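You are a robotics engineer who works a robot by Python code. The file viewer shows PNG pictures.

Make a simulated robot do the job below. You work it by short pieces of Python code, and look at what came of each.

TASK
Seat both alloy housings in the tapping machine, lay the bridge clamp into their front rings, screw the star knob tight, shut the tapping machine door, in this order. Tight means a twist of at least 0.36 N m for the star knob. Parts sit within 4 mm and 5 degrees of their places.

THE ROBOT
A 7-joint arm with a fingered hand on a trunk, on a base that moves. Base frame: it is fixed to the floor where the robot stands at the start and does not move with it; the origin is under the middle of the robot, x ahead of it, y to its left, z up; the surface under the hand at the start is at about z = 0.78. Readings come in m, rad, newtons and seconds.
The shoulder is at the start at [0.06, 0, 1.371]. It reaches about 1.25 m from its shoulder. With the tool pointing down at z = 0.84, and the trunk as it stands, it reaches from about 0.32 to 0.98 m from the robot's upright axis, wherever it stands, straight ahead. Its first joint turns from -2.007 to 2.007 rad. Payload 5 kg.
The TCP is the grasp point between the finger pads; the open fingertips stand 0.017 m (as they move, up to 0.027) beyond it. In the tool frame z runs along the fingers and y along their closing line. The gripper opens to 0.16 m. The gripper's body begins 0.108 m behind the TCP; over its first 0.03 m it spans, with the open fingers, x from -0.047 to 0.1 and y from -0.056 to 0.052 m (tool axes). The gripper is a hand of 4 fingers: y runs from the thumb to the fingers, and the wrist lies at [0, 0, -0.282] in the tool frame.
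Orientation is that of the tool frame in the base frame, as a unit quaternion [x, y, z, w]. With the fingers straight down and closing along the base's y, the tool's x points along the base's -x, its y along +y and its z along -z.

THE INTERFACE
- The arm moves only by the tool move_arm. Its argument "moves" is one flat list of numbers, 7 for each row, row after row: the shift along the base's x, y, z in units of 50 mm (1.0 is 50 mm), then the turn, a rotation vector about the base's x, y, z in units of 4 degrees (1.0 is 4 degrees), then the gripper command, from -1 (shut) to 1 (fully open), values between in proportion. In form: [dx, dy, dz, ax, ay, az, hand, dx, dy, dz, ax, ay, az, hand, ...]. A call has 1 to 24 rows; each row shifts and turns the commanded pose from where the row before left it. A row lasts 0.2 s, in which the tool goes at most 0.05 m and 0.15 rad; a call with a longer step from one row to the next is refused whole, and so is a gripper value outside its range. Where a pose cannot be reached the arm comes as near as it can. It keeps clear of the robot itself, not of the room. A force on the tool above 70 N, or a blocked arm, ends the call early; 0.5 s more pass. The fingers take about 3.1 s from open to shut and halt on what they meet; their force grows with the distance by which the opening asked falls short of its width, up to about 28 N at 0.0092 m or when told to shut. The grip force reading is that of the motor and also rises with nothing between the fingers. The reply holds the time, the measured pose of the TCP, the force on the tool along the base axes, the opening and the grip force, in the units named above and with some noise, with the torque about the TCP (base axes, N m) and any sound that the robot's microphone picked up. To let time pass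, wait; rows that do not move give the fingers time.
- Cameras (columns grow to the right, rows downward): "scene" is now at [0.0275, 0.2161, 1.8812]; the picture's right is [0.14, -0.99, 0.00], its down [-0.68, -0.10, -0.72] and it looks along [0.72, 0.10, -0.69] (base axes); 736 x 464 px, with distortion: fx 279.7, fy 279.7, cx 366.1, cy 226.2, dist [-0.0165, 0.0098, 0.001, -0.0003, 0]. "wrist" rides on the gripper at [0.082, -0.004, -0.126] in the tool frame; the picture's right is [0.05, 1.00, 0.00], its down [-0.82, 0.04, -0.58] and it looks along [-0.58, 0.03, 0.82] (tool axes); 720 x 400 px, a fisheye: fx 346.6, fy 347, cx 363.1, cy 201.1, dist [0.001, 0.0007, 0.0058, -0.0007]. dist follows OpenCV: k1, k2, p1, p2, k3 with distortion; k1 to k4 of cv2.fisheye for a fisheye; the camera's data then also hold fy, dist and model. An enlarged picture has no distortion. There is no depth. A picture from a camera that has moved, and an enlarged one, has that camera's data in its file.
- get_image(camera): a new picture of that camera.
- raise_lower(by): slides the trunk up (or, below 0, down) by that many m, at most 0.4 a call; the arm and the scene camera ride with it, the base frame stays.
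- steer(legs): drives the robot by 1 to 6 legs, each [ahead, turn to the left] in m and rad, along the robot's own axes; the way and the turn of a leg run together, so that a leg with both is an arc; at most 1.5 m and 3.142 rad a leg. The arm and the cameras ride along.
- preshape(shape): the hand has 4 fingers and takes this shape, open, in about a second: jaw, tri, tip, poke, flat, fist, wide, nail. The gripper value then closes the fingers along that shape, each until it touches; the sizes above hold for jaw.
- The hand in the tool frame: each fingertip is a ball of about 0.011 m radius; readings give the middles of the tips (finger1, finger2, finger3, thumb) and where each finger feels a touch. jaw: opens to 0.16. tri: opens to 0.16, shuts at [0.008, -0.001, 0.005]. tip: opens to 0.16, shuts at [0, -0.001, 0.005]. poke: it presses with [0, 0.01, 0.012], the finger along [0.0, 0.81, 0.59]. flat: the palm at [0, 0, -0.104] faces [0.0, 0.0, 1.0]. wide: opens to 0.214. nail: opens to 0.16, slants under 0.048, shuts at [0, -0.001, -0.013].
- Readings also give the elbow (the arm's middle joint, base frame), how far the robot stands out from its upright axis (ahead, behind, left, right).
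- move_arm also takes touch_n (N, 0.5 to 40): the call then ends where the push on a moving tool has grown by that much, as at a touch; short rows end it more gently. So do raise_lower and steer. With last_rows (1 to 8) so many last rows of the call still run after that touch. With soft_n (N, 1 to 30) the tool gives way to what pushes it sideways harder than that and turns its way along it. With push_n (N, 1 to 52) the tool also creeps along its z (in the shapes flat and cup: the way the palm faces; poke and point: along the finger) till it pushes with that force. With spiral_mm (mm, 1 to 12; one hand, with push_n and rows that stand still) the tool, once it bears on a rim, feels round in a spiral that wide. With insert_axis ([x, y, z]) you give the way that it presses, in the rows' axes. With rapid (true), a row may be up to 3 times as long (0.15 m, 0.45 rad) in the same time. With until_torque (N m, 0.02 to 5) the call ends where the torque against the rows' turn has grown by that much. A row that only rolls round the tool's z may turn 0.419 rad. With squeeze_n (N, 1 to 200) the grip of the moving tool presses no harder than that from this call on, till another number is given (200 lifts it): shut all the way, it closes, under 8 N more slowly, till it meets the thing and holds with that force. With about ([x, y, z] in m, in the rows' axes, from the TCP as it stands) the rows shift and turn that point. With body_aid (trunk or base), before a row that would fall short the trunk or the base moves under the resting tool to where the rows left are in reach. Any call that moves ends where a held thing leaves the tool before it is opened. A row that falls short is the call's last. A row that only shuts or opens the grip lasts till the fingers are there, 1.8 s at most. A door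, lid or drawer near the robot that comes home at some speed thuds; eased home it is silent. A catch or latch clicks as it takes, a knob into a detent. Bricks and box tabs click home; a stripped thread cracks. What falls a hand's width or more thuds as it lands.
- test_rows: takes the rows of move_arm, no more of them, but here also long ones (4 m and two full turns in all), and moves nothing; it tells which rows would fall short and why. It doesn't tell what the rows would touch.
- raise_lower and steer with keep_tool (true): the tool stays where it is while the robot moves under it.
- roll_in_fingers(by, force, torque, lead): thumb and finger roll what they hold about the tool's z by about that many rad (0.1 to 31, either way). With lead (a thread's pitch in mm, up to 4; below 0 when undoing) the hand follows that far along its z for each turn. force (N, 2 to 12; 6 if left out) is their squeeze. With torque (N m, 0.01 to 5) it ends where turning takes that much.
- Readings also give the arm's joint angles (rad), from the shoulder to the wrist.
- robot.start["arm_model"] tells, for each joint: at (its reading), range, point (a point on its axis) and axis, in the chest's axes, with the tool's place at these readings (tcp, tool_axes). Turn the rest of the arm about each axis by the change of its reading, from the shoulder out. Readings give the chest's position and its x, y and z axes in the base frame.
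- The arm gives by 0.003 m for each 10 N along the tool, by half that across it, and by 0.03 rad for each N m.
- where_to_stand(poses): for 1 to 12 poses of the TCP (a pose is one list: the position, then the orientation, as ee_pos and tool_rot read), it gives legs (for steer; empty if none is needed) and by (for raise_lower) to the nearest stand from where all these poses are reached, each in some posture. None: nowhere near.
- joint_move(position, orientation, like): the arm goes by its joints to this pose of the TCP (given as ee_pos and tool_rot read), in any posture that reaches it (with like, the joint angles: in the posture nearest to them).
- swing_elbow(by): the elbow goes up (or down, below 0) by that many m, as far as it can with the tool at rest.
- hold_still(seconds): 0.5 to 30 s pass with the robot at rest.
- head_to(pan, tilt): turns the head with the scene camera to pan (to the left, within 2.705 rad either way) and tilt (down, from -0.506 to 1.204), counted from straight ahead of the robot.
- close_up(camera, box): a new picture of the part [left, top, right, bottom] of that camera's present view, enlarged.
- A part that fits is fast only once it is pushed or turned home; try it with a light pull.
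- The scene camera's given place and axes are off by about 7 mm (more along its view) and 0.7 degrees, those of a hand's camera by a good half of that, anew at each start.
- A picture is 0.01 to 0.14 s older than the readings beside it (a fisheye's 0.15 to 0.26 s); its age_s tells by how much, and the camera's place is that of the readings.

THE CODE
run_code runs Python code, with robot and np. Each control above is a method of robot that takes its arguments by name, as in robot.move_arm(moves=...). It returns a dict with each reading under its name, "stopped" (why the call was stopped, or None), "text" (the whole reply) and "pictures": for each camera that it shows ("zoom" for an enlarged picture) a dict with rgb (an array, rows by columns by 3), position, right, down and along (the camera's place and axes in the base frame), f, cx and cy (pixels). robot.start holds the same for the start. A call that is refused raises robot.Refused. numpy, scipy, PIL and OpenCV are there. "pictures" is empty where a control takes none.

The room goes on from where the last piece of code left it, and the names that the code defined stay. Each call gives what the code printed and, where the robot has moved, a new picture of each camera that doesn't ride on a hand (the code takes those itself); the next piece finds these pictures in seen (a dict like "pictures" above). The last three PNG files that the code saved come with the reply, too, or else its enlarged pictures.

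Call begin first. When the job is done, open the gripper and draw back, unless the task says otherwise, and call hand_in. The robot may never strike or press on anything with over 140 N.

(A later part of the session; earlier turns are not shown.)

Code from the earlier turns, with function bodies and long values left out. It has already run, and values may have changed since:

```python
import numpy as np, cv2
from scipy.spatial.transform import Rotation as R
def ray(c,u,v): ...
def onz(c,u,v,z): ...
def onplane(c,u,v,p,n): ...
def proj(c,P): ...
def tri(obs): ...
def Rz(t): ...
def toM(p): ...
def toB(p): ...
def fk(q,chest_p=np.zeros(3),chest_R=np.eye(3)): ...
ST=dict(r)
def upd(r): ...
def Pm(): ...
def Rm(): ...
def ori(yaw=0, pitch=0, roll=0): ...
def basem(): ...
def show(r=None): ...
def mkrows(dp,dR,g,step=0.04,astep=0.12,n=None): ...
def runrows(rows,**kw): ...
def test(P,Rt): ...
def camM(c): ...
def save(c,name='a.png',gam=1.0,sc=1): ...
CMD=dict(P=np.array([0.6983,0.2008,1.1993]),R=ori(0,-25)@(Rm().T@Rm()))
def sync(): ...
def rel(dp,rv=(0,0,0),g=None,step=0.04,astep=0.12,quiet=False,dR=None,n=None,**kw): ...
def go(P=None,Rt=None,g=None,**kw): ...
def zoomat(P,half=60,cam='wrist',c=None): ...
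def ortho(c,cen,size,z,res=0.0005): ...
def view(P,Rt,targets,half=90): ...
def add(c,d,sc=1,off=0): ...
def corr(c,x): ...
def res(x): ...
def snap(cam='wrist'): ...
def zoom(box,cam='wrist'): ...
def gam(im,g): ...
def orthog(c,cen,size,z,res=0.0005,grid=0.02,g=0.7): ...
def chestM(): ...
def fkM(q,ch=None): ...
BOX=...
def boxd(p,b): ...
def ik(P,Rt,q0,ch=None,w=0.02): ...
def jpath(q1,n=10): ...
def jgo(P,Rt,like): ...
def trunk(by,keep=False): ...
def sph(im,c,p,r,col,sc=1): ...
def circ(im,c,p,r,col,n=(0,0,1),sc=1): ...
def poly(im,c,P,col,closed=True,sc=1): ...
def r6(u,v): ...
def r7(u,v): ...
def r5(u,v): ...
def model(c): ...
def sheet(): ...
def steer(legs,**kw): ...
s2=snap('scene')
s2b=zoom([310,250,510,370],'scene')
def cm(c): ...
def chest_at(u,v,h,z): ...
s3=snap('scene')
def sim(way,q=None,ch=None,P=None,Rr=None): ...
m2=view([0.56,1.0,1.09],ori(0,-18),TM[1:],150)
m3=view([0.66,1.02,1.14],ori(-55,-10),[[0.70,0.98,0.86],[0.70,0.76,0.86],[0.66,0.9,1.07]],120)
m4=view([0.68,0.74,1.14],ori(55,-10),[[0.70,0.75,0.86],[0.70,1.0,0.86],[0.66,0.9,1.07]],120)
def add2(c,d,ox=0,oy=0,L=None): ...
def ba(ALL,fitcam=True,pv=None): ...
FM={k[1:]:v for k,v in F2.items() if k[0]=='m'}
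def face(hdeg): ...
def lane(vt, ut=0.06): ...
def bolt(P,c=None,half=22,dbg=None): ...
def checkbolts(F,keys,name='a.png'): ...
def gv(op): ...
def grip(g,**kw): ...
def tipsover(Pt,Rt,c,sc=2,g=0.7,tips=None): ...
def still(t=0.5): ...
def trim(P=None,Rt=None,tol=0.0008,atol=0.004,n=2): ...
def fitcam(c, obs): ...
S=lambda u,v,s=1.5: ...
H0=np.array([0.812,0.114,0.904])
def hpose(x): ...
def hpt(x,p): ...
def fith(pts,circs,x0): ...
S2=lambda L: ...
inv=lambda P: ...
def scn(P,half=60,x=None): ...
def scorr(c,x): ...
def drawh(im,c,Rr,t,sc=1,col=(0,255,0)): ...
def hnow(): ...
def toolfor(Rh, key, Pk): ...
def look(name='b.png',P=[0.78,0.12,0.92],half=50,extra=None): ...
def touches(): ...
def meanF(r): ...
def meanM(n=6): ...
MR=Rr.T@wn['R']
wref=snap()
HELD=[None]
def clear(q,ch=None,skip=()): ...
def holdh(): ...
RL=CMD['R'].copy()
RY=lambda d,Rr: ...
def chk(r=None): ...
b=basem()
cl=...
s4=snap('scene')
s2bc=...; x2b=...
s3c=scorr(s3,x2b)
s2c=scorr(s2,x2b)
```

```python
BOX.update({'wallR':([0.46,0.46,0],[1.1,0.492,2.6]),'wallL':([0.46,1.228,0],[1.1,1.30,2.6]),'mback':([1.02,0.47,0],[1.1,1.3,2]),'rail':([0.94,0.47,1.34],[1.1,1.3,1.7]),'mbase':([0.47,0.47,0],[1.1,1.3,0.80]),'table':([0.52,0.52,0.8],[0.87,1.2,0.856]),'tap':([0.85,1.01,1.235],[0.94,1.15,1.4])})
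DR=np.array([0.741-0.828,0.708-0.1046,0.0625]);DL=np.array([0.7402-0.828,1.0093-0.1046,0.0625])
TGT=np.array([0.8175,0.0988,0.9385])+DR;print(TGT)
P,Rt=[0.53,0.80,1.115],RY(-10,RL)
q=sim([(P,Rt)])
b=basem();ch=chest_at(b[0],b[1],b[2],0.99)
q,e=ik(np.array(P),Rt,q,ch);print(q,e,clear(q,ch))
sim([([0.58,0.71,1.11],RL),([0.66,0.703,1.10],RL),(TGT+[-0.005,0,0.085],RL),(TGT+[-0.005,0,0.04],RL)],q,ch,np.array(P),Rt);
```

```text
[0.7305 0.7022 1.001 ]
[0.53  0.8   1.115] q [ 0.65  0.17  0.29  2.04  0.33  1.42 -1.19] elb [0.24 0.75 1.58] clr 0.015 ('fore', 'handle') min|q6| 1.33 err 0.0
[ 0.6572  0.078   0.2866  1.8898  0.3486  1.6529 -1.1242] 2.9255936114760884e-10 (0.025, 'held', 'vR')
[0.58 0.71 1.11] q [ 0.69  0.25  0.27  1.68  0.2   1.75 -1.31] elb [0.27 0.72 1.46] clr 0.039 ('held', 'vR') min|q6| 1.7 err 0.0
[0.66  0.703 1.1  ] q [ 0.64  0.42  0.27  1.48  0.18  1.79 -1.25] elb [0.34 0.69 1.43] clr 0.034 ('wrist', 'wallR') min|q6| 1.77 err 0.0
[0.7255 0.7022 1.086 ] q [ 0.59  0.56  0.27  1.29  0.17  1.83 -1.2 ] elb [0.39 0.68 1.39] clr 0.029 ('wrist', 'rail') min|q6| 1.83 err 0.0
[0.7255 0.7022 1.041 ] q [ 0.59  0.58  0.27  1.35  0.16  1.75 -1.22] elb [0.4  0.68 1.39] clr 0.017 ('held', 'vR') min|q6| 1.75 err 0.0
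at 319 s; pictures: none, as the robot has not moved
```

```python
trunk(-0.03)
sim([([0.50,0.84,1.12],RY(-22,RL))])
go([0.50,0.84,1.12],RY(-22,RL),step=0.012,astep=0.03,quiet=True);chk()
trunk(-0.05,keep=True);chk()
sim([([0.53,0.79,1.125],RY(-8,RL))]);
```

```text
t 320.0 P [0.4765 0.8595 1.1115] ypr [-65.66 -33.63   7.39] F [ -0.1  -0.  -15.8] M [-0.3  -0.14  0.01] open 0.028 gf 27.6
   q [0.684, -0.089, 0.278, 2.288, 0.583, 1.286, -0.915] elb [0.124 0.811 1.581] base [0.0601 0.7887 0.149 ] chest z 1.0798 STOP: None
   > touch: [[0.036, 0.007, 0.0125], [-0.003, 0.028, 0.0031], [-0.0302, 0.0283, 0.0029], [-0.0059, -0.0291, -0.0204]]
   > out of reach, approached as far as the arm can: row 1 (row 1: the arm would meet the robot's body; short by 0.01 m and 0.0 rad)
[0.5  0.84 1.12] q [ 0.67  0.03  0.3   2.15  0.46  1.39 -1.04] elb [0.17 0.78 1.58] clr 0.046 ('held', 'vR') min|q6| 1.39 err 0.0
[0.5008 0.8397 1.1193] [ -0.1  -0.2 -15. ] [-0.26 -0.14  0.02] 0.028 touch: [[0.0356, 0.0069, 0.013], [-0.0031, 0.0277, 0.0029], [-0.0292, 0.0283, 0.004], [-0.0062, -0.0279, -0.0198]] elb [0.17 0.79 1.58] (0.044, 'held', 'vR')
t 323.9 P [0.5008 0.8397 1.1193] ypr [-50.84 -33.48   7.6 ] F [  0.3  -0.3 -15.1] M [-0.27 -0.21  0.02] open 0.028 gf 28.2
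   q [0.658, 0.026, 0.288, 2.15, 0.461, 1.384, -1.047] elb [0.175 0.785 1.576] base [0.0601 0.7887 0.149 ] chest z 1.0799 STOP: None
   > touch: [[0.0366, 0.0071, 0.0124], [-0.0032, 0.0274, 0.0028], [-0.0305, 0.028, 0.0028], [-0.0065, -0.0281, -0.0195]]
   > out of reach, approached as far as the arm can: row 1
[0.5008 0.8397 1.1193] [  0.1  -0.1 -14.7] [-0.29 -0.18 -0.04] 0.028 touch: [[0.036, 0.0072, 0.0132], [-0.0032, 0.0278, 0.0028], [-0.0295, 0.0288, 0.0028], [-0.0061, -0.0279, -0.0201]] elb [0.17 0.79 1.58] (0.044, 'held', 'vR')
[0.53  0.79  1.125] q [ 0.67  0.15  0.29  1.99  0.31  1.5  -1.2 ] elb [0.23 0.75 1.57] clr 0.025 ('fore', 'handle') min|q6| 1.5 err 0.0
at 325 s; pictures: scene
```

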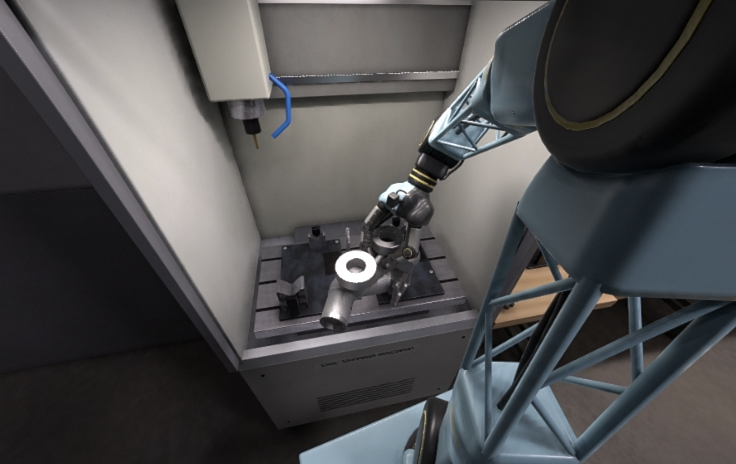

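```python
keepP,keepR=CMD['P'].copy(),CMD['R'].copy()
steer([[0,-0.35]],keep_tool=True);chk()
trunk(-0.09,keep=True);chk()
```

```text
t 328.2 P [0.501  0.839  1.1184] ypr [-51.32 -33.6    7.38] F [  0.9  -0.3 -14.5] M [-0.27 -0.17  0.02] open 0.0282 gf 27.8
   q [0.438, 0.023, 0.464, 2.157, 0.48, 1.367, -1.007] elb [0.172 0.764 1.578] base [ 0.0629  0.7912 -0.209 ] chest z 1.0799 STOP: None
   > touch: [[0.0357, 0.0072, 0.0137], [-0.0031, 0.0278, 0.002], [-0.0308, 0.0278, 0.0031], [-0.0059, -0.0271, -0.0199]]
[0.5009 0.8388 1.1185] [ -0.1   0.1 -15.1] [-0.24 -0.16 -0.01] 0.0282 touch: [[0.0364, 0.0074, 0.0132], [-0.0038, 0.0282, 0.0023], [-0.0298, 0.0283, 0.003], [-0.0061, -0.0292, -0.02]] elb [0.17 0.76 1.58] (0.045, 'held', 'vR')
t 330.9 P [0.501  0.8392 1.1185] ypr [-51.37 -33.78   7.41] F [  0.6  -0.2 -14.9] M [-0.28 -0.18 -0.02] open 0.0282 gf 27.9
   q [0.459, -0.065, 0.457, 2.028, 0.494, 1.569, -0.949] elb [0.137 0.789 1.49 ] base [ 0.0629  0.7912 -0.209 ] chest z 0.9892 STOP: None
   > touch: [[0.0361, 0.0068, 0.0131], [-0.0036, 0.0281, 0.0017], [-0.0303, 0.0278, 0.0031], [-0.0057, -0.0287, -0.0202]]
[0.5012 0.8377 1.118 ] [  0.    0.  -14.8] [-0.25 -0.19  0.  ] 0.0282 touch: [[0.0358, 0.0069, 0.0124], [-0.0032, 0.0282, 0.0025], [-0.0297, 0.0278, 0.0032], [-0.0059, -0.0282, -0.0201]] elb [0.14 0.79 1.49] (0.044, 'held', 'vR')
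at 332 s; pictures: scene
```

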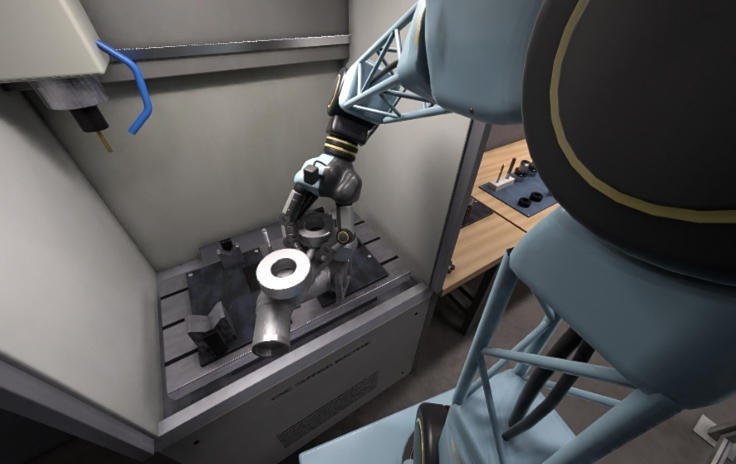

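```python
upd(robot.head_to(pan=-0.1,tilt=0.65))
way=[([0.53,0.79,1.13],RY(-8,RL)),([0.57,0.72,1.125],RL),([0.65,0.705,1.11],RL),(TGT+[-0.005,0,0.08],RL)]
sim(way)
for P,Rt in way[:2]:
    r=go(P,Rt,step=0.012,astep=0.03,quiet=True);chk()
    if r.get('stopped'): break
show();sim(way[2:]);
```

```text
[0.53 0.79 1.13] q [ 0.45  0.07  0.47  1.87  0.34  1.68 -1.11] elb [0.19 0.75 1.48] clr 0.042 ('held', 'vR') min|q6| 1.68 err 0.0
[0.57  0.72  1.125] q [ 0.47  0.22  0.46  1.71  0.2   1.76 -1.24] elb [0.25 0.7  1.47] clr 0.051 ('wrist', 'wallR') min|q6| 1.72 err 0.0
[0.65  0.705 1.11 ] q [ 0.4   0.39  0.45  1.51  0.16  1.78 -1.17] elb [0.32 0.66 1.44] clr 0.036 ('wrist', 'wallR') min|q6| 1.76 err 0.0
[0.7255 0.7022 1.081 ] q [ 0.32  0.56  0.44  1.32  0.12  1.79 -1.11] elb [0.39 0.64 1.39] clr 0.03 ('wrist', 'rail') min|q6| 1.78 err 0.0
[0.5302 0.7888 1.1306] [ -0.3  -0.2 -14.6] [-0.22 -0.23  0.  ] 0.0282 touch: [[0.0359, 0.0078, 0.0124], [-0.0031, 0.0274, 0.0021], [-0.0304, 0.0284, 0.0026], [-0.0061, -0.0282, -0.0194]] elb [0.19 0.75 1.49] (0.041, 'held', 'vR')
[0.5703 0.7189 1.1256] [ -0.1   0.  -14.5] [-0.14 -0.29  0.01] 0.028 touch: [[0.0359, 0.0066, 0.0131], [-0.0034, 0.0292, -0.0003], [-0.0301, 0.0275, 0.003], [-0.0062, -0.0274, -0.0207]] elb [0.25 0.7  1.47] (0.049, 'wrist', 'wallR')
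t 338.0 P [0.5703 0.7189 1.1256] ypr [-28.89 -33.83   7.51] F [  0.1  -0.2 -14.7] M [-0.14 -0.29  0.01] open 0.028 gf 28.0
   q [0.456, 0.22, 0.442, 1.709, 0.204, 1.758, -1.243] elb [0.247 0.701 1.468] base [ 0.0629  0.7912 -0.209 ] chest z 0.9891 STOP: None
[0.65  0.705 1.11 ] q [ 0.39  0.39  0.44  1.51  0.16  1.78 -1.17] elb [0.32 0.67 1.44] clr 0.036 ('wrist', 'wallR') min|q6| 1.76 err 0.0
[0.7255 0.7022 1.081 ] q [ 0.32  0.56  0.43  1.32  0.13  1.79 -1.12] elb [0.39 0.64 1.39] clr 0.03 ('wrist', 'rail') min|q6| 1.78 err 0.0
at 338 s; pictures: scene
```

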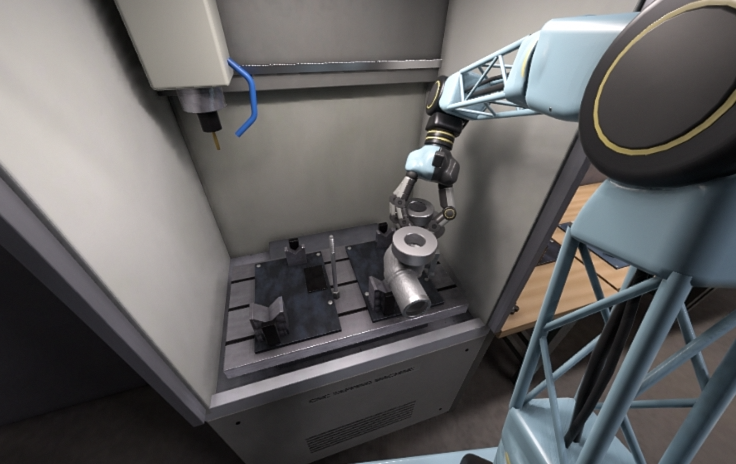

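```python
for P,Rt in way[2:]:
    r=go(P,Rt,step=0.012,astep=0.03,quiet=True,touch_n=5);chk()
    if r.get('stopped'): break
zz=scn([0.70,0.80,0.95],75);save(zz,'b.png',0.7,2)
save(np.vstack([gam(wref['rgb'],0.7),gam(snap()['rgb'],0.7)]),'a.png')
```

```text
[0.6528 0.7049 1.1111] [  0.1  -0.  -14.5] [-0.18 -0.27  0.  ] 0.028 touch: [[0.0366, 0.007, 0.0131], [-0.0032, 0.0283, 0.0006], [-0.0299, 0.0277, 0.0029], [-0.0057, -0.0284, -0.0195]] elb [0.32 0.67 1.43] (0.035, 'wrist', 'wallR')
[0.7251 0.7005 1.0796] [  0.1  -0.1 -14.7] [-0.17 -0.29  0.01] 0.028 touch: [[0.0358, 0.0076, 0.0137], [-0.003, 0.0289, -0.0002], [-0.0309, 0.028, 0.0033], [-0.0052, -0.028, -0.0199]] elb [0.39 0.64 1.39] (0.03, 'wrist', 'rail')
at 347 s; pictures: scene, b.png, a.png
```

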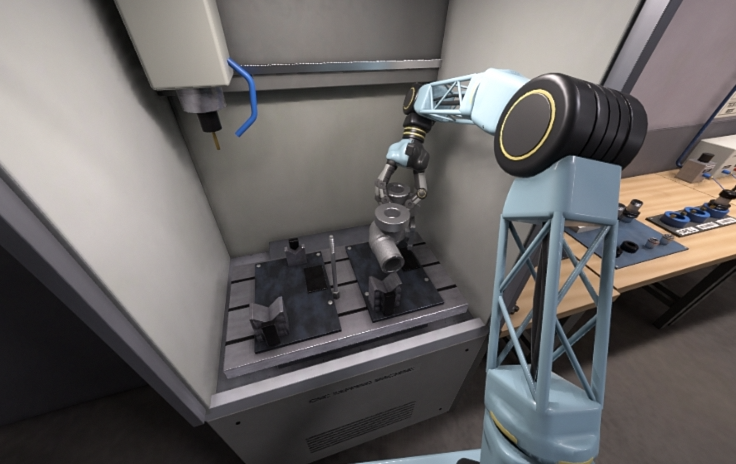

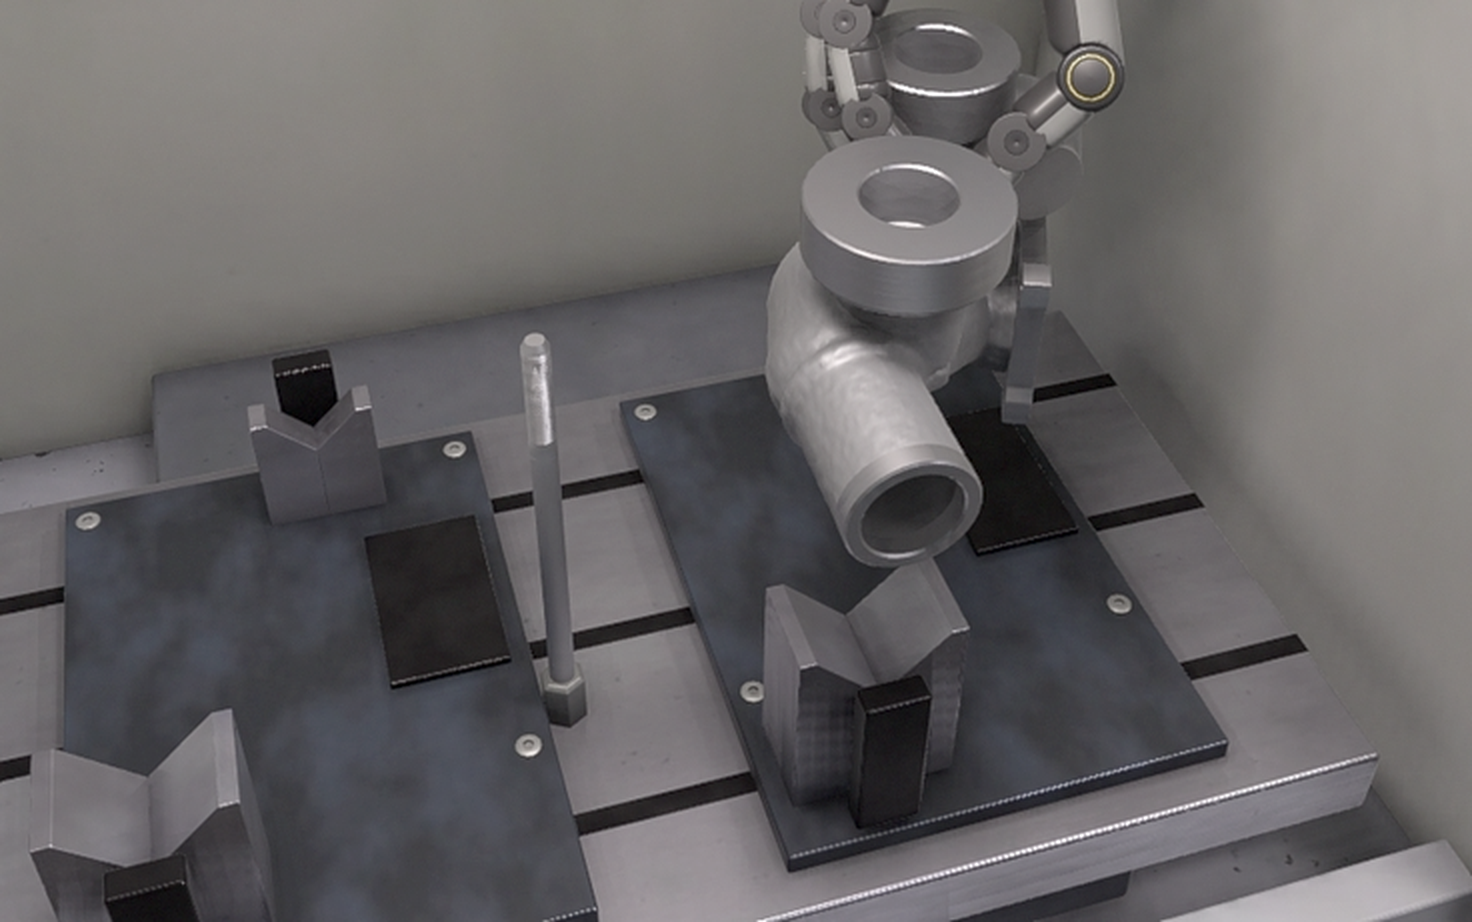

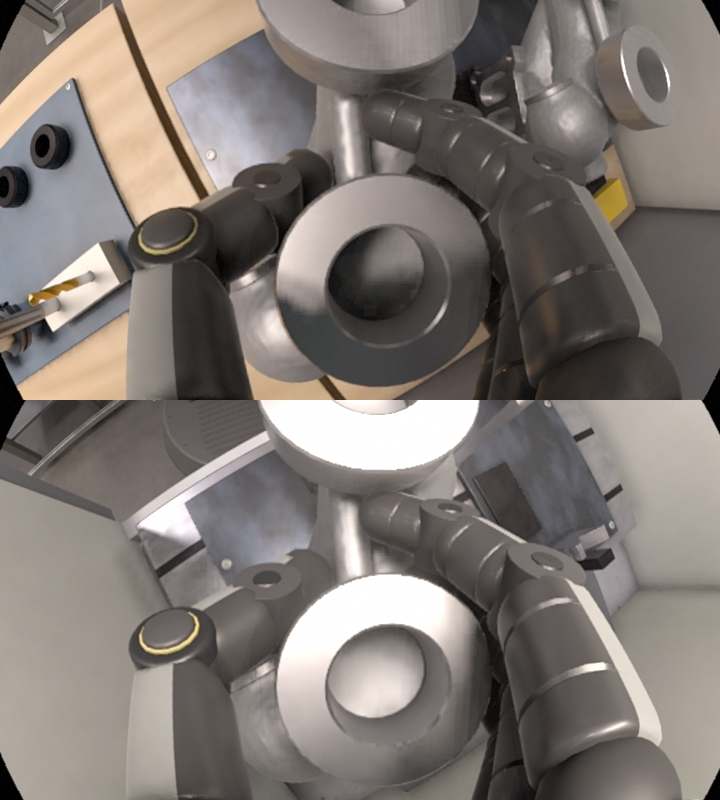

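```python
FM['Rfr']=np.array([0.6388,0.6112,0.856]);FM['Rbr']=np.array([0.8438,0.6118,0.856])
checkbolts(FM,['Rfr','Lbl','Lfl'],'a.png')
S2_=lambda u,v:S(u,v,2)
zc,xs=fitcam(zz,[(FM['Lbl'],S2_(88,520)),(FM['Lbr'],S2_(454,449)),(FM['Rbl'],S2_(645,411)),(FM['Lfr'],S2_(528,745)),(FM['Rfl'],S2_(752,691)),(FM['Rfr'],S2_(1119,603)),(FM['stud'],S2_(534,341))])
look(P=[0.70,0.74,0.98],half=55,extra=(np.eye(3),H0+DR))
Rh,th=hnow();print(np.degrees(R.from_matrix(Rh).as_rotvec()),th-(H0+DR))
```

```text
Rfr [ 1.9 -1.1] 0.85
Lbl [ 1.1 -0.1] 0.88
camfit [ 0.0071 -0.0075  0.0042 -0.0088  0.016   0.0083] [-0.   0.5  0.2 -0.1 -0.4  0.2 -0.  -0.3  0.2 -0.3  0.   0.4  0.1 -0.3]
[-0.0868 -0.0294  0.1724] [-0.0096 -0.0023  0.0819]
at 347 s; pictures: a.png, b.png
```

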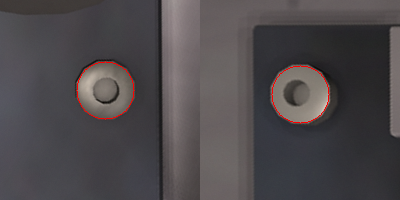

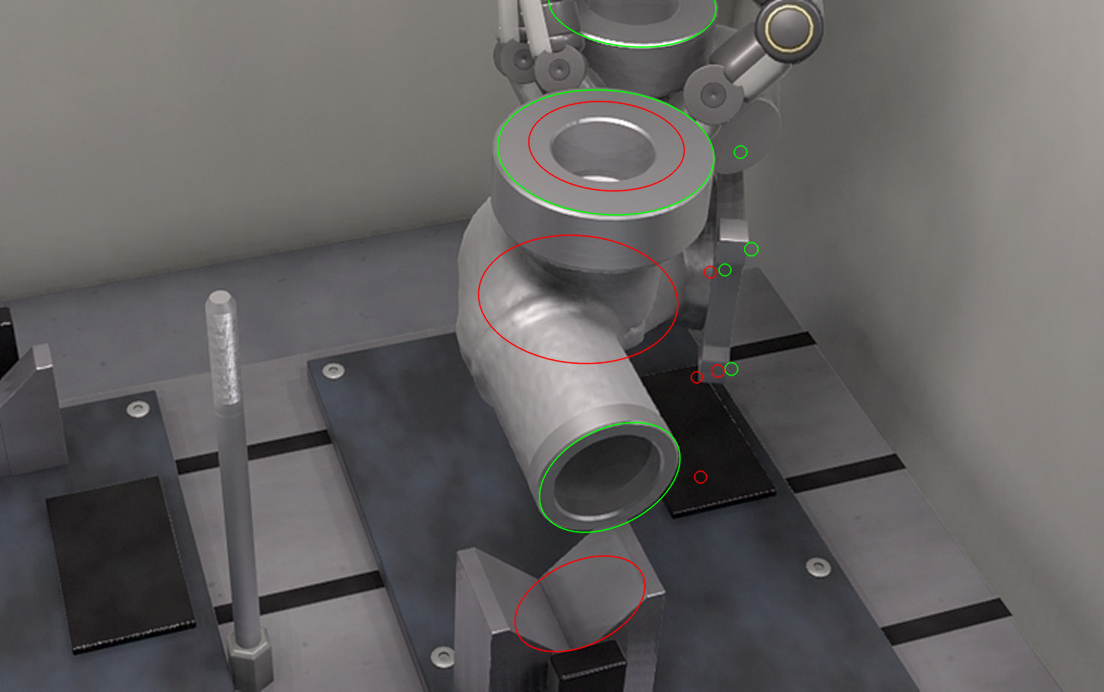

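```python
SKIP={'vR','vL','table'}
r=go(TGT+[-0.004,0,0.03],RL,step=0.008,quiet=True,touch_n=3);still();trim();chk()
if not r.get('stopped'):
    r=go(TGT+[-0.004,0,0.014],RL,step=0.003,quiet=True,touch_n=3);chk()
if not r.get('stopped'):
    for i in range(7):
        rel([0.0013,0,0],quiet=True);r=still(0.6);F=meanF(r);print(CMD['P'],Pm(),F.round(1),toM(ST['moment']).round(2))
        if F[0]<-1.0: break
look(P=[0.70,0.74,0.96],half=55,extra=(np.eye(3),H0+DR))
```

```text
[0.7273 0.7022 1.0315] [ -0.2   0.3 -14.5] [-0.15 -0.21 -0.01] 0.0276 touch: [[0.0358, 0.0068, 0.0127], [-0.0038, 0.0294, 0.0007], [-0.0295, 0.0291, 0.0029], [-0.0056, -0.0279, -0.0199]] elb [0.4  0.64 1.38] (0.033, 'wrist', 'wallR')
[0.7278 0.7023 1.0164] [  0.1   0.2 -14.8] [-0.18 -0.25  0.04] 0.0276 touch: [[0.0356, 0.0072, 0.0129], [-0.0029, 0.0285, -0.0011], [-0.0299, 0.0291, 0.003], [-0.0056, -0.0278, -0.0195]] elb [0.4  0.64 1.38] (0.034, 'wrist', 'wallR')
[0.7278 0.7022 1.015 ] [0.7276 0.7021 1.0148] [  0.2  -0.1 -14.8] [-0.19 -0.29 -0.01]
[0.7291 0.7022 1.015 ] [0.7307 0.7026 1.0154] [ -0.5  -0.2 -14.7] [-0.21 -0.26  0.02]
[0.7304 0.7022 1.015 ] [0.7318 0.7022 1.0145] [ -0.2  -0.4 -14.6] [-0.18 -0.26  0.03]
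[0.7317 0.7022 1.015 ] [0.7329 0.7026 1.0146] [ -0.   -0.1 -14.6] [-0.16 -0.3   0.  ]
[0.733  0.7022 1.015 ] [0.7335 0.7017 1.016 ] [ -0.9  -0.3 -14.8] [-0.18 -0.18 -0.02]
[0.7343 0.7022 1.015 ] [0.7351 0.7019 1.0158] [ -4.    0.4 -13.5] [-0.19 -0.07 -0.03]
at 361 s; pictures: scene, b.png
```

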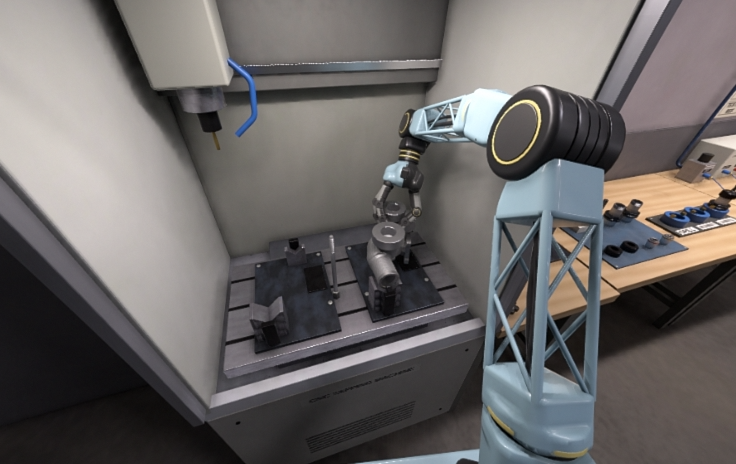

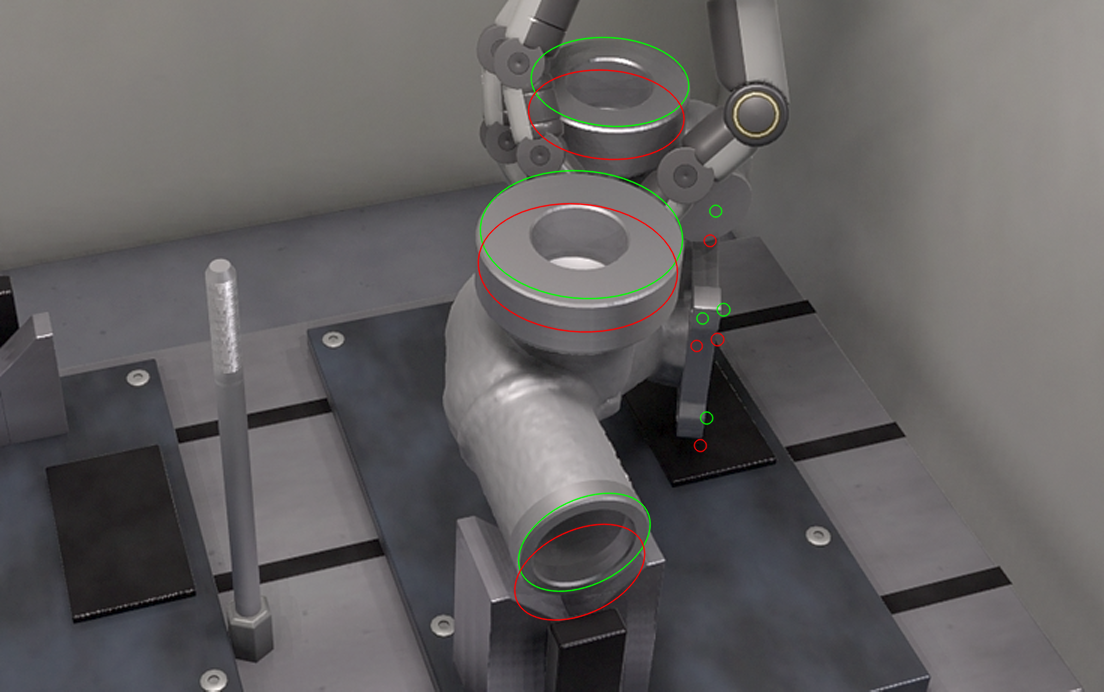

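```python
def setdown(maxn=16,dz=0.002,fz=-1.5):
    for i in range(maxn):
        F=meanF(still(0.5)) if i==0 else F
        d=np.array([np.clip(F[0],-3,3)*0.0002*(abs(F[0])>1),np.clip(F[1],-3,3)*0.0003*(abs(F[1])>1),-dz])
        rel(d,quiet=True);r=still(0.6);F=meanF(r);print(Pm(),F.round(1),toM(ST['moment']).round(2),ST['opening'])
        if F[2]>fz: break
rel([-0.0028,0,0],quiet=True)
setdown()
look(P=[0.70,0.74,0.96],half=55,extra=(np.eye(3),H0+DR))
```

```text
[0.7327 0.7023 1.013 ] [  0.1   0.3 -14.6] [-0.18 -0.26  0.03] 0.0275
[0.732  0.7016 1.011 ] [ -0.1   0.4 -14.9] [-0.14 -0.22  0.01] 0.0275
[0.7313 0.7024 1.0099] [ -0.    0.1 -14.4] [-0.18 -0.27 -0.02] 0.0275
[0.7318 0.7024 1.0077] [ -0.1   0.  -14.6] [-0.18 -0.3   0.02] 0.0275
[0.7321 0.7018 1.005 ] [ -0.   -0.2 -14.6] [-0.17 -0.27 -0.01] 0.0275
[0.7332 0.7026 1.0033] [ -0.2   0.1 -14.8] [-0.11 -0.18 -0.08] 0.0275
[0.7313 0.7019 1.0026] [  0.2   0.7 -13.2] [-0.08 -0.07 -0.12] 0.0275
[0.7323 0.7023 1.0006] [  1.3   0.  -12.6] [-0.02  0.04 -0.05] 0.0275
[0.7326 0.703  0.9998] [ 0.9  0.6 -8.4] [0.01 0.13 0.09] 0.0275
[0.7326 0.703  0.9995] [ 1.2  2.6 -3.2] [0.   0.13 0.1 ] 0.0276
[0.7327 0.7029 0.998 ] [-0.1  1.2  2. ] [-0.02  0.14  0.15] 0.0276
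at 374 s; pictures: scene, b.png
```

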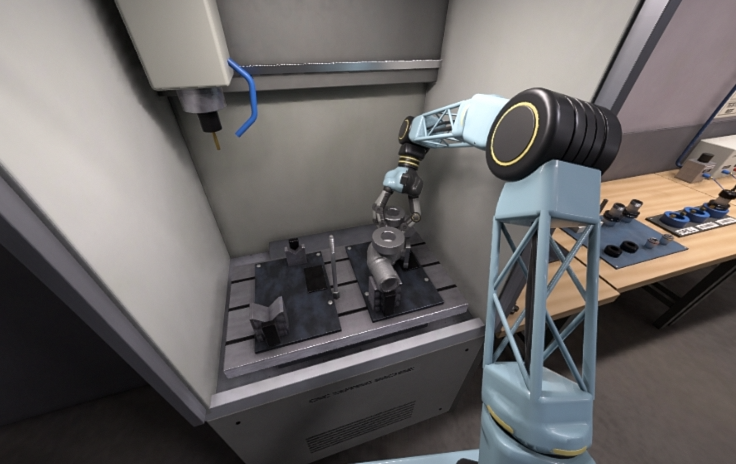

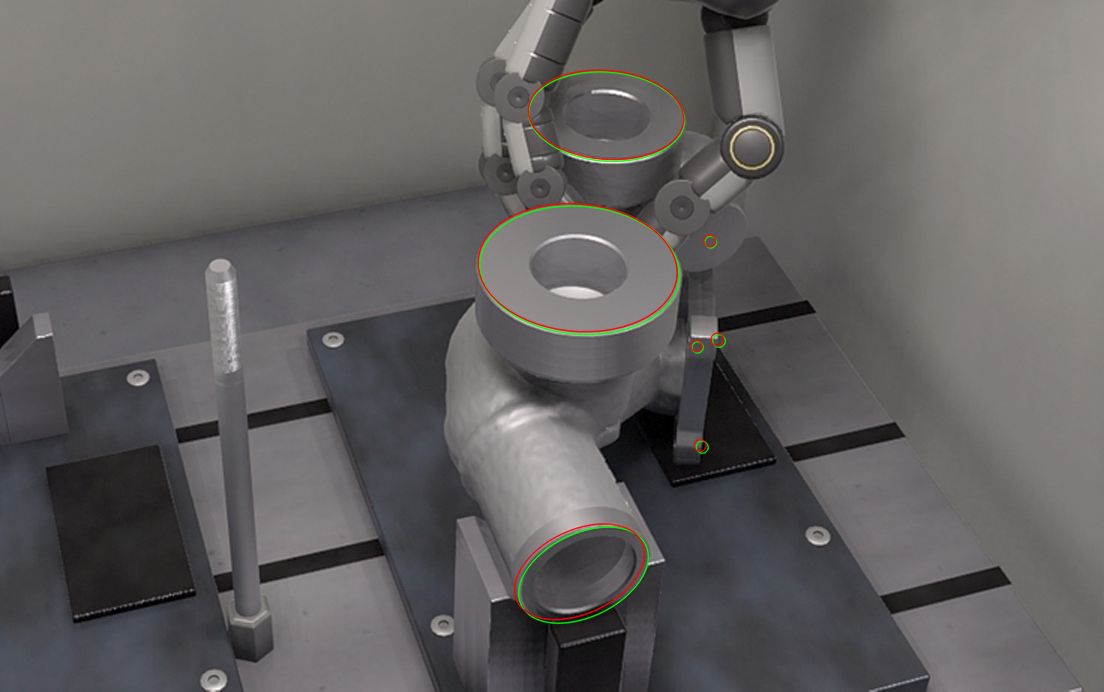

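```python
r=grip(gv(0.10));r=still(0.8);show(r);sync();HELD[0]=None;SKIP=set()
r=rel([0,0,0.085],step=0.01,touch_n=4)
way=[([0.70,0.73,1.12],ori(-25,-15)),([0.62,0.76,1.14],ori(0,-12))]
sim(way)
if not r.get('stopped'):
    for P,Rt in way: r=go(P,Rt,step=0.02,astep=0.06);print(clear(ST['joint angles']))
HT=(Rm().T,Rm().T@(H0+DR-Pm()))
look(P=[0.70,0.74,0.96],half=55)
```

```text
t 378.3 P [0.7324 0.703  0.9999] ypr [-28.76 -34.17   7.15] F [-0.1  0.6 -0.5] M [-0.02 -0.02 -0.02] open 0.1011 gf 0.1
   q [0.307, 0.63, 0.421, 1.393, 0.098, 1.667, -1.145] elb [0.414 0.633 1.371] base [ 0.0629  0.7912 -0.209 ] chest z 0.9892 STOP: None
   > mean force: [0.31, 0.35, 0.14]
t 382.2 P [0.7326 0.7019 1.078 ] ypr [-29.24 -33.09   7.45] F [0.1 0.9 0.3] M [-0.02  0.02  0.  ] open 0.1007 gf 0.1
   q [0.311, 0.572, 0.431, 1.304, 0.122, 1.789, -1.114] elb [0.392 0.644 1.389] base [ 0.0629  0.7912 -0.209 ] chest z 0.9892 STOP: None
   > joints allow a turn about the tool's z of: [4.538, -1.047]
[0.7  0.73 1.12] q [ 0.26  0.33  0.46  1.49 -0.04  1.59 -1.14] elb [0.31 0.71 1.45] clr 0.055 ('fore', 'door') min|q6| 1.59 err 0.0
[0.62 0.76 1.14] q [ 0.29  0.13  0.52  1.69 -0.06  1.55 -1.54] elb [0.22 0.75 1.48] clr 0.046 ('fore', 'door') min|q6| 1.55 err 0.0
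t 384.7 P [0.6998 0.7312 1.1128] ypr [-25.62 -14.32   0.34] F [ 0.  -0.7 -0.5] M [0.   0.   0.01] open 0.1007 gf 0.0
   q [0.262, 0.323, 0.45, 1.513, -0.031, 1.562, -1.14] elb [0.303 0.709 1.45 ] base [ 0.0629  0.7912 -0.209 ] chest z 0.9892 STOP: None
   > joints allow a turn about the tool's z of: [4.363, -1.571]
(0.056, 'fore', 'door')
t 386.7 P [0.6191 0.76   1.133 ] ypr [ -0.29 -10.85   0.32] F [-0.3  0.2  0.1] M [ 0.   -0.01 -0.03] open 0.1007 gf 0.0
   q [0.298, 0.12, 0.515, 1.714, -0.049, 1.511, -1.543] elb [0.217 0.752 1.48 ] base [ 0.0629  0.7912 -0.209 ] chest z 0.9892 STOP: None
   > joints allow a turn about the tool's z of: [4.538, -1.396]
(0.05, 'fore', 'door')
at 387 s; pictures: scene, b.png
```

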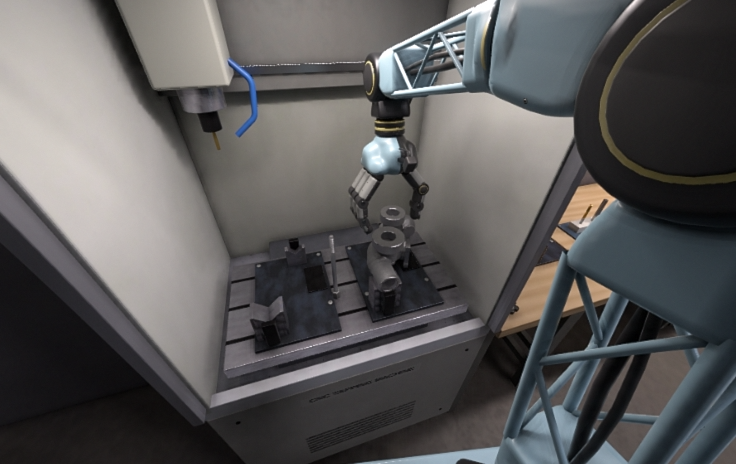

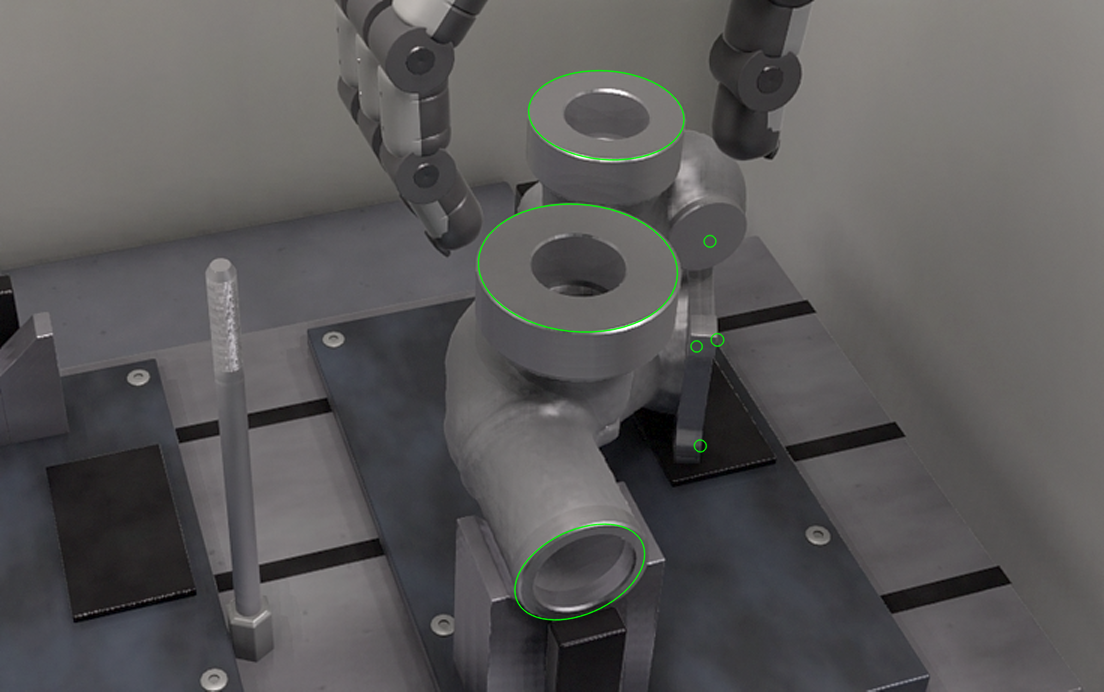

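```python
still();z=zoomat([0.70,0.72,0.97],140);im=gam(z['rgb'],0.8).copy();drawh(im,z,np.eye(3),H0+DR);save(im,'a.png')
BOX['mhR']=([0.55,0.6,0.8],[0.85,0.81,1.042])
go([0.52,0.76,1.10],ori(-5,-5),quiet=True)
go([0.49,0.72,1.03],ori(-10,0))
trunk(0.09,keep=True)
go([0.465,0.705,1.03],ori(-12,0));print(clear(ST['joint angles']),ST['stands out'])
b=basem()
print([clear(ST['joint angles'],chest_at(b[0],b[1],h,ST['chest position'][2])) for h in np.radians([-12,0,15,30,45,60,90])])
```

```text
t 389.4 P [0.4903 0.7204 1.0243] ypr [-10.42   1.03   0.61] F [ 1.5 -0.7  0. ] M [0.02 0.02 0.01] open 0.1007 gf 0.0
   q [0.375, -0.215, 0.363, 2.267, 0.098, 1.059, -1.66] elb [0.072 0.828 1.486] base [ 0.0629  0.7912 -0.209 ] chest z 0.9892 STOP: None
   > joints allow a turn about the tool's z of: [0.349, -1.396]
t 391.4 P [0.4909 0.7205 1.023 ] ypr [-10.28   1.06   0.49] F [-0.   0.1 -0.1] M [-0.02  0.01  0.04] open 0.1007 gf 0.0
   q [0.41, -0.099, 0.433, 2.393, 0.066, 0.822, -1.618] elb [0.124 0.802 1.582] base [ 0.0629  0.7912 -0.209 ] chest z 1.0807 STOP: None
t 392.1 P [0.4667 0.7056 1.023 ] ypr [-12.42   1.05   0.51] F [ 0.2  1.4 -0.5] M [-0.02  0.03  0.  ] open 0.1007 gf 0.1
   q [0.429, -0.148, 0.387, 2.436, 0.089, 0.826, -1.663] elb [0.102 0.813 1.581] base [ 0.063   0.7913 -0.209 ] chest z 1.0807 STOP: None
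   > joints allow a turn about the tool's z of: [1.047, -1.396]
(0.064, 'hand', 'mhR') [0.466, 0.31, 0.35, 0.35]
[(0.064, 'hand', 'mhR'), (0.058, 'hand', 'mhR'), (0.094, 'hand', 'mhR'), (0.139, 'fore', 'handle'), (0.115, 'wrist', 'wallL'), (0.139, 'wrist', 'wallL'), (0.266, 'elbow', 'handle')]
at 392 s; pictures: scene, a.png
```

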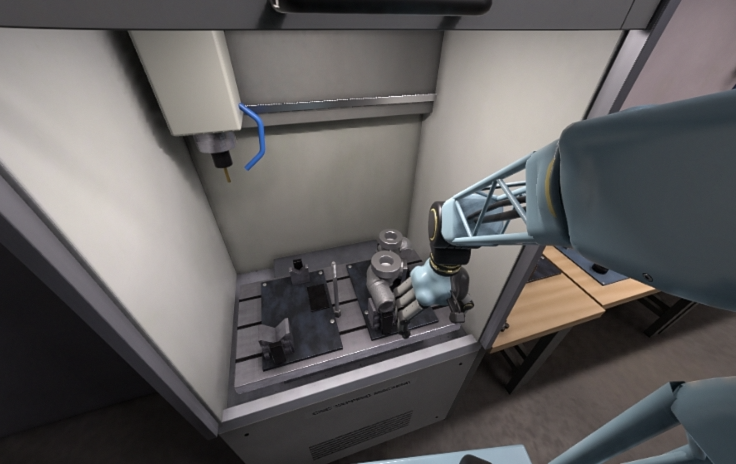

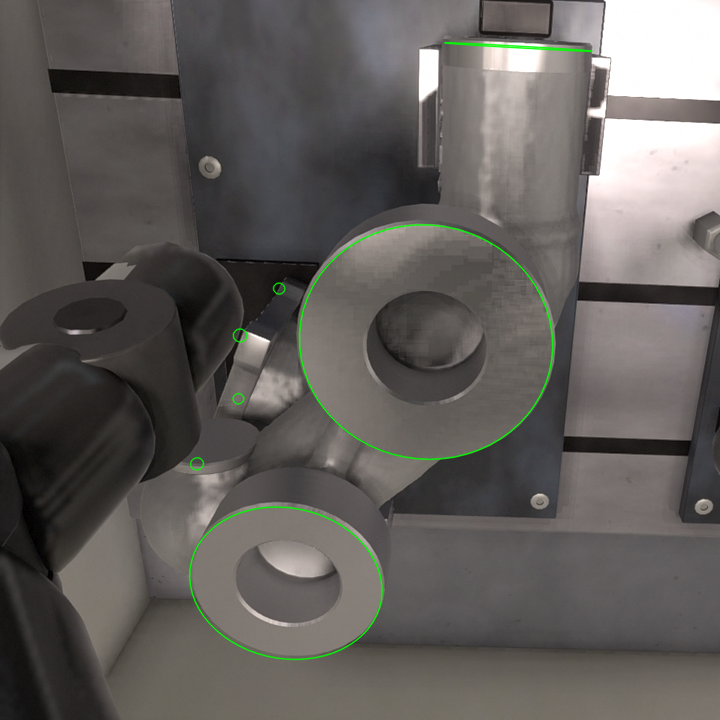

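```python
face(90)
trunk(0.12)
lane(0.03)
face(12)
upd(robot.head_to(pan=-0.05,tilt=0.75));sync()
q1,e=ik(np.array([0.60,0.2,1.15]),ori(-10,-10),[0.05,0.2,0.1,2.0,0,1.1,-1.1]);print(q1,e);jpath(q1,4)
```

```text
t 396.9 P [0.0646 1.2022 1.0242] ypr [89.03  1.    0.4 ] F [0.7 0.3 0.7] M [-0.01  0.02 -0.03] open 0.1007 gf 0.0
   q [0.429, -0.147, 0.389, 2.435, 0.086, 0.829, -1.66] elb [0.034 0.826 1.579] base [0.0605 0.7858 1.566 ] chest z 1.0807 STOP: None
t 398.9 P [0.0654 1.2016 1.1432] ypr [88.87  1.    0.41] F [-0.4  0.5  0.5] M [0.01 0.02 0.  ] open 0.1007 gf 0.1
   q [0.433, -0.148, 0.394, 2.435, 0.087, 0.827, -1.66] elb [0.034 0.826 1.699] base [0.0605 0.7858 1.566 ] chest z 1.1994 STOP: None
t 401.5 P [0.0652 0.748  1.1434] ypr [88.53  1.16  0.44] F [-0.  -0.3  0.1] M [ 0.05 -0.   -0.02] open 0.1007 gf 0.2
   q [0.435, -0.15, 0.393, 2.435, 0.087, 0.829, -1.663] elb [0.028 0.371 1.697] base [0.0583 0.3365 1.555 ] chest z 1.1993 STOP: None
t 402.1 P [0.0543 0.7487 1.1441] ypr [89.77  0.87  0.21] F [-0.1 -0.4 -0.3] M [0.01 0.01 0.  ] open 0.1007 gf 0.1
   q [0.435, -0.15, 0.393, 2.435, 0.087, 0.831, -1.662] elb [0.03 0.37 1.7 ] base [0.058  0.3363 1.583 ] chest z 1.1993 STOP: None
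t 404.4 P [0.0573 0.4404 1.1436] ypr [89.61  0.87  0.21] F [-0.6 -0.1  0.3] M [ 0.02 -0.01  0.01] open 0.1007 gf 0.1
   q [0.435, -0.15, 0.393, 2.435, 0.087, 0.831, -1.663] elb [0.032 0.062 1.702] base [0.056  0.0269 1.579 ] chest z 1.1997 STOP: None
t 408.3 P [0.4641 0.1101 1.1431] ypr [10.94  0.9   0.28] F [ 0.   0.2 -0.1] M [-0.01  0.03 -0.03] open 0.1007 gf 0.0
   q [0.433, -0.148, 0.393, 2.435, 0.087, 0.829, -1.662] elb [0.089 0.063 1.699] base [0.0584 0.0284 0.201 ] chest z 1.1986 STOP: None
[ 0.0377  0.2387  0.1306  1.9888  0.0547  1.0724 -1.1298] 1.3800242320125678e-09
0.0 [0.464 0.11  1.143] elb [0.09 0.06 1.7 ] wr [0.46 0.11 1.42] (0.283, 'wrist', 'wallR')
0.2 [0.5   0.132 1.153] elb [0.14 0.05 1.7 ] wr [0.51 0.12 1.43] (0.267, 'hand', 'hL')
0.5 [0.535 0.154 1.157] elb [0.18 0.05 1.7 ] wr [0.56 0.14 1.44] (0.249, 'hand', 'hL')
0.8 [0.568 0.176 1.156] elb [0.23 0.05 1.69] wr [0.6  0.16 1.44] (0.228, 'wrist', 'wallR')
1.0 [0.6  0.2  1.15] elb [0.28 0.07 1.67] wr [0.65 0.19 1.43] (0.199, 'wrist', 'wallR')
at 409 s; pictures: scene
```

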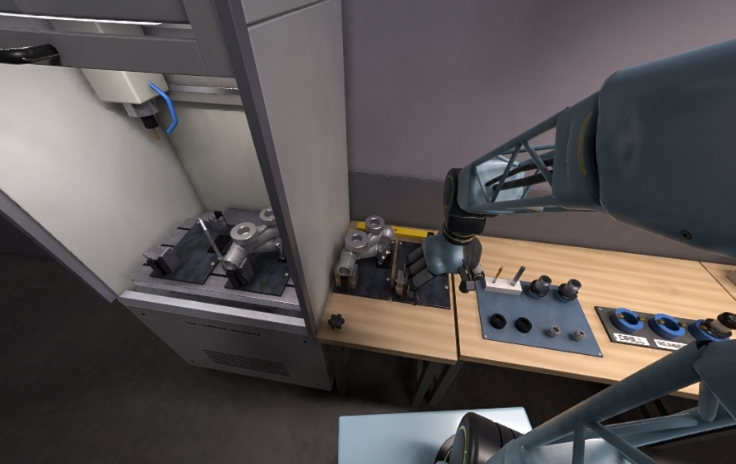

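```python
jgo([0.60,0.2,1.15],ori(-10,-10),q1)
DB=np.array([-0.001,0.2295,0.0])
MP2=np.array([0.8212,0.0992,0.9352])+DB
pre=MP2-0.07*MR[:,2]
SKIP={'hL'}
sim([(pre+[0,0,0.05],MR),(pre,MR),(MP2,MR)])
go(pre+[0,0,0.05],MR,g=gv(0.099));still();trim()
w=snap();im=cv2.resize(gam(w['rgb'],0.7),None,fx=2,fy=2,interpolation=cv2.INTER_CUBIC);drawh(im,w,np.eye(3),H0+DB,2);save(im,'a.png')
```

```text
t 412.0 P [0.5991 0.1993 1.1501] ypr [-10.03  -9.9   -0.02] F [ 0.3  0.3 -0.2] M [0.01 0.02 0.01] open 0.1007 gf 0.1
   q [0.065, 0.239, 0.159, 1.99, 0.045, 1.072, -1.122] elb [0.276 0.068 1.675] base [0.0584 0.0284 0.201 ] chest z 1.1982 STOP: None
[0.8494 0.3021 1.043 ] q [ 0.11  0.97  0.18  1.09  0.33  1.46 -0.9 ] elb [0.55 0.09 1.45] clr 0.023 ('wrist', 'back') min|q6| 1.11 err 0.0
[0.8494 0.3021 0.993 ] q [ 0.11  1.02  0.18  1.11  0.33  1.4  -0.93] elb [0.56 0.09 1.42] clr 0.023 ('wrist', 'back') min|q6| 1.4 err 0.0
[0.8202 0.3287 0.9352] q [ 0.09  1.04  0.19  1.21  0.34  1.27 -0.95] elb [0.57 0.1  1.42] clr 0.052 ('wrist', 'back') min|q6| 1.27 err 0.0
t 414.1 P [0.8468 0.3036 1.041 ] ypr [-29.04 -33.58   7.45] F [-0.7  0.5  1.4] M [-0.01 -0.02 -0.01] open 0.0999 gf 0.0
   q [0.101, 0.963, 0.157, 1.1, 0.353, 1.459, -0.913] elb [0.551 0.086 1.449] base [0.0583 0.0284 0.201 ] chest z 1.1987 STOP: None
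   > joints allow a turn about the tool's z of: [4.189, -2.793]
at 417 s; pictures: scene, a.png
```

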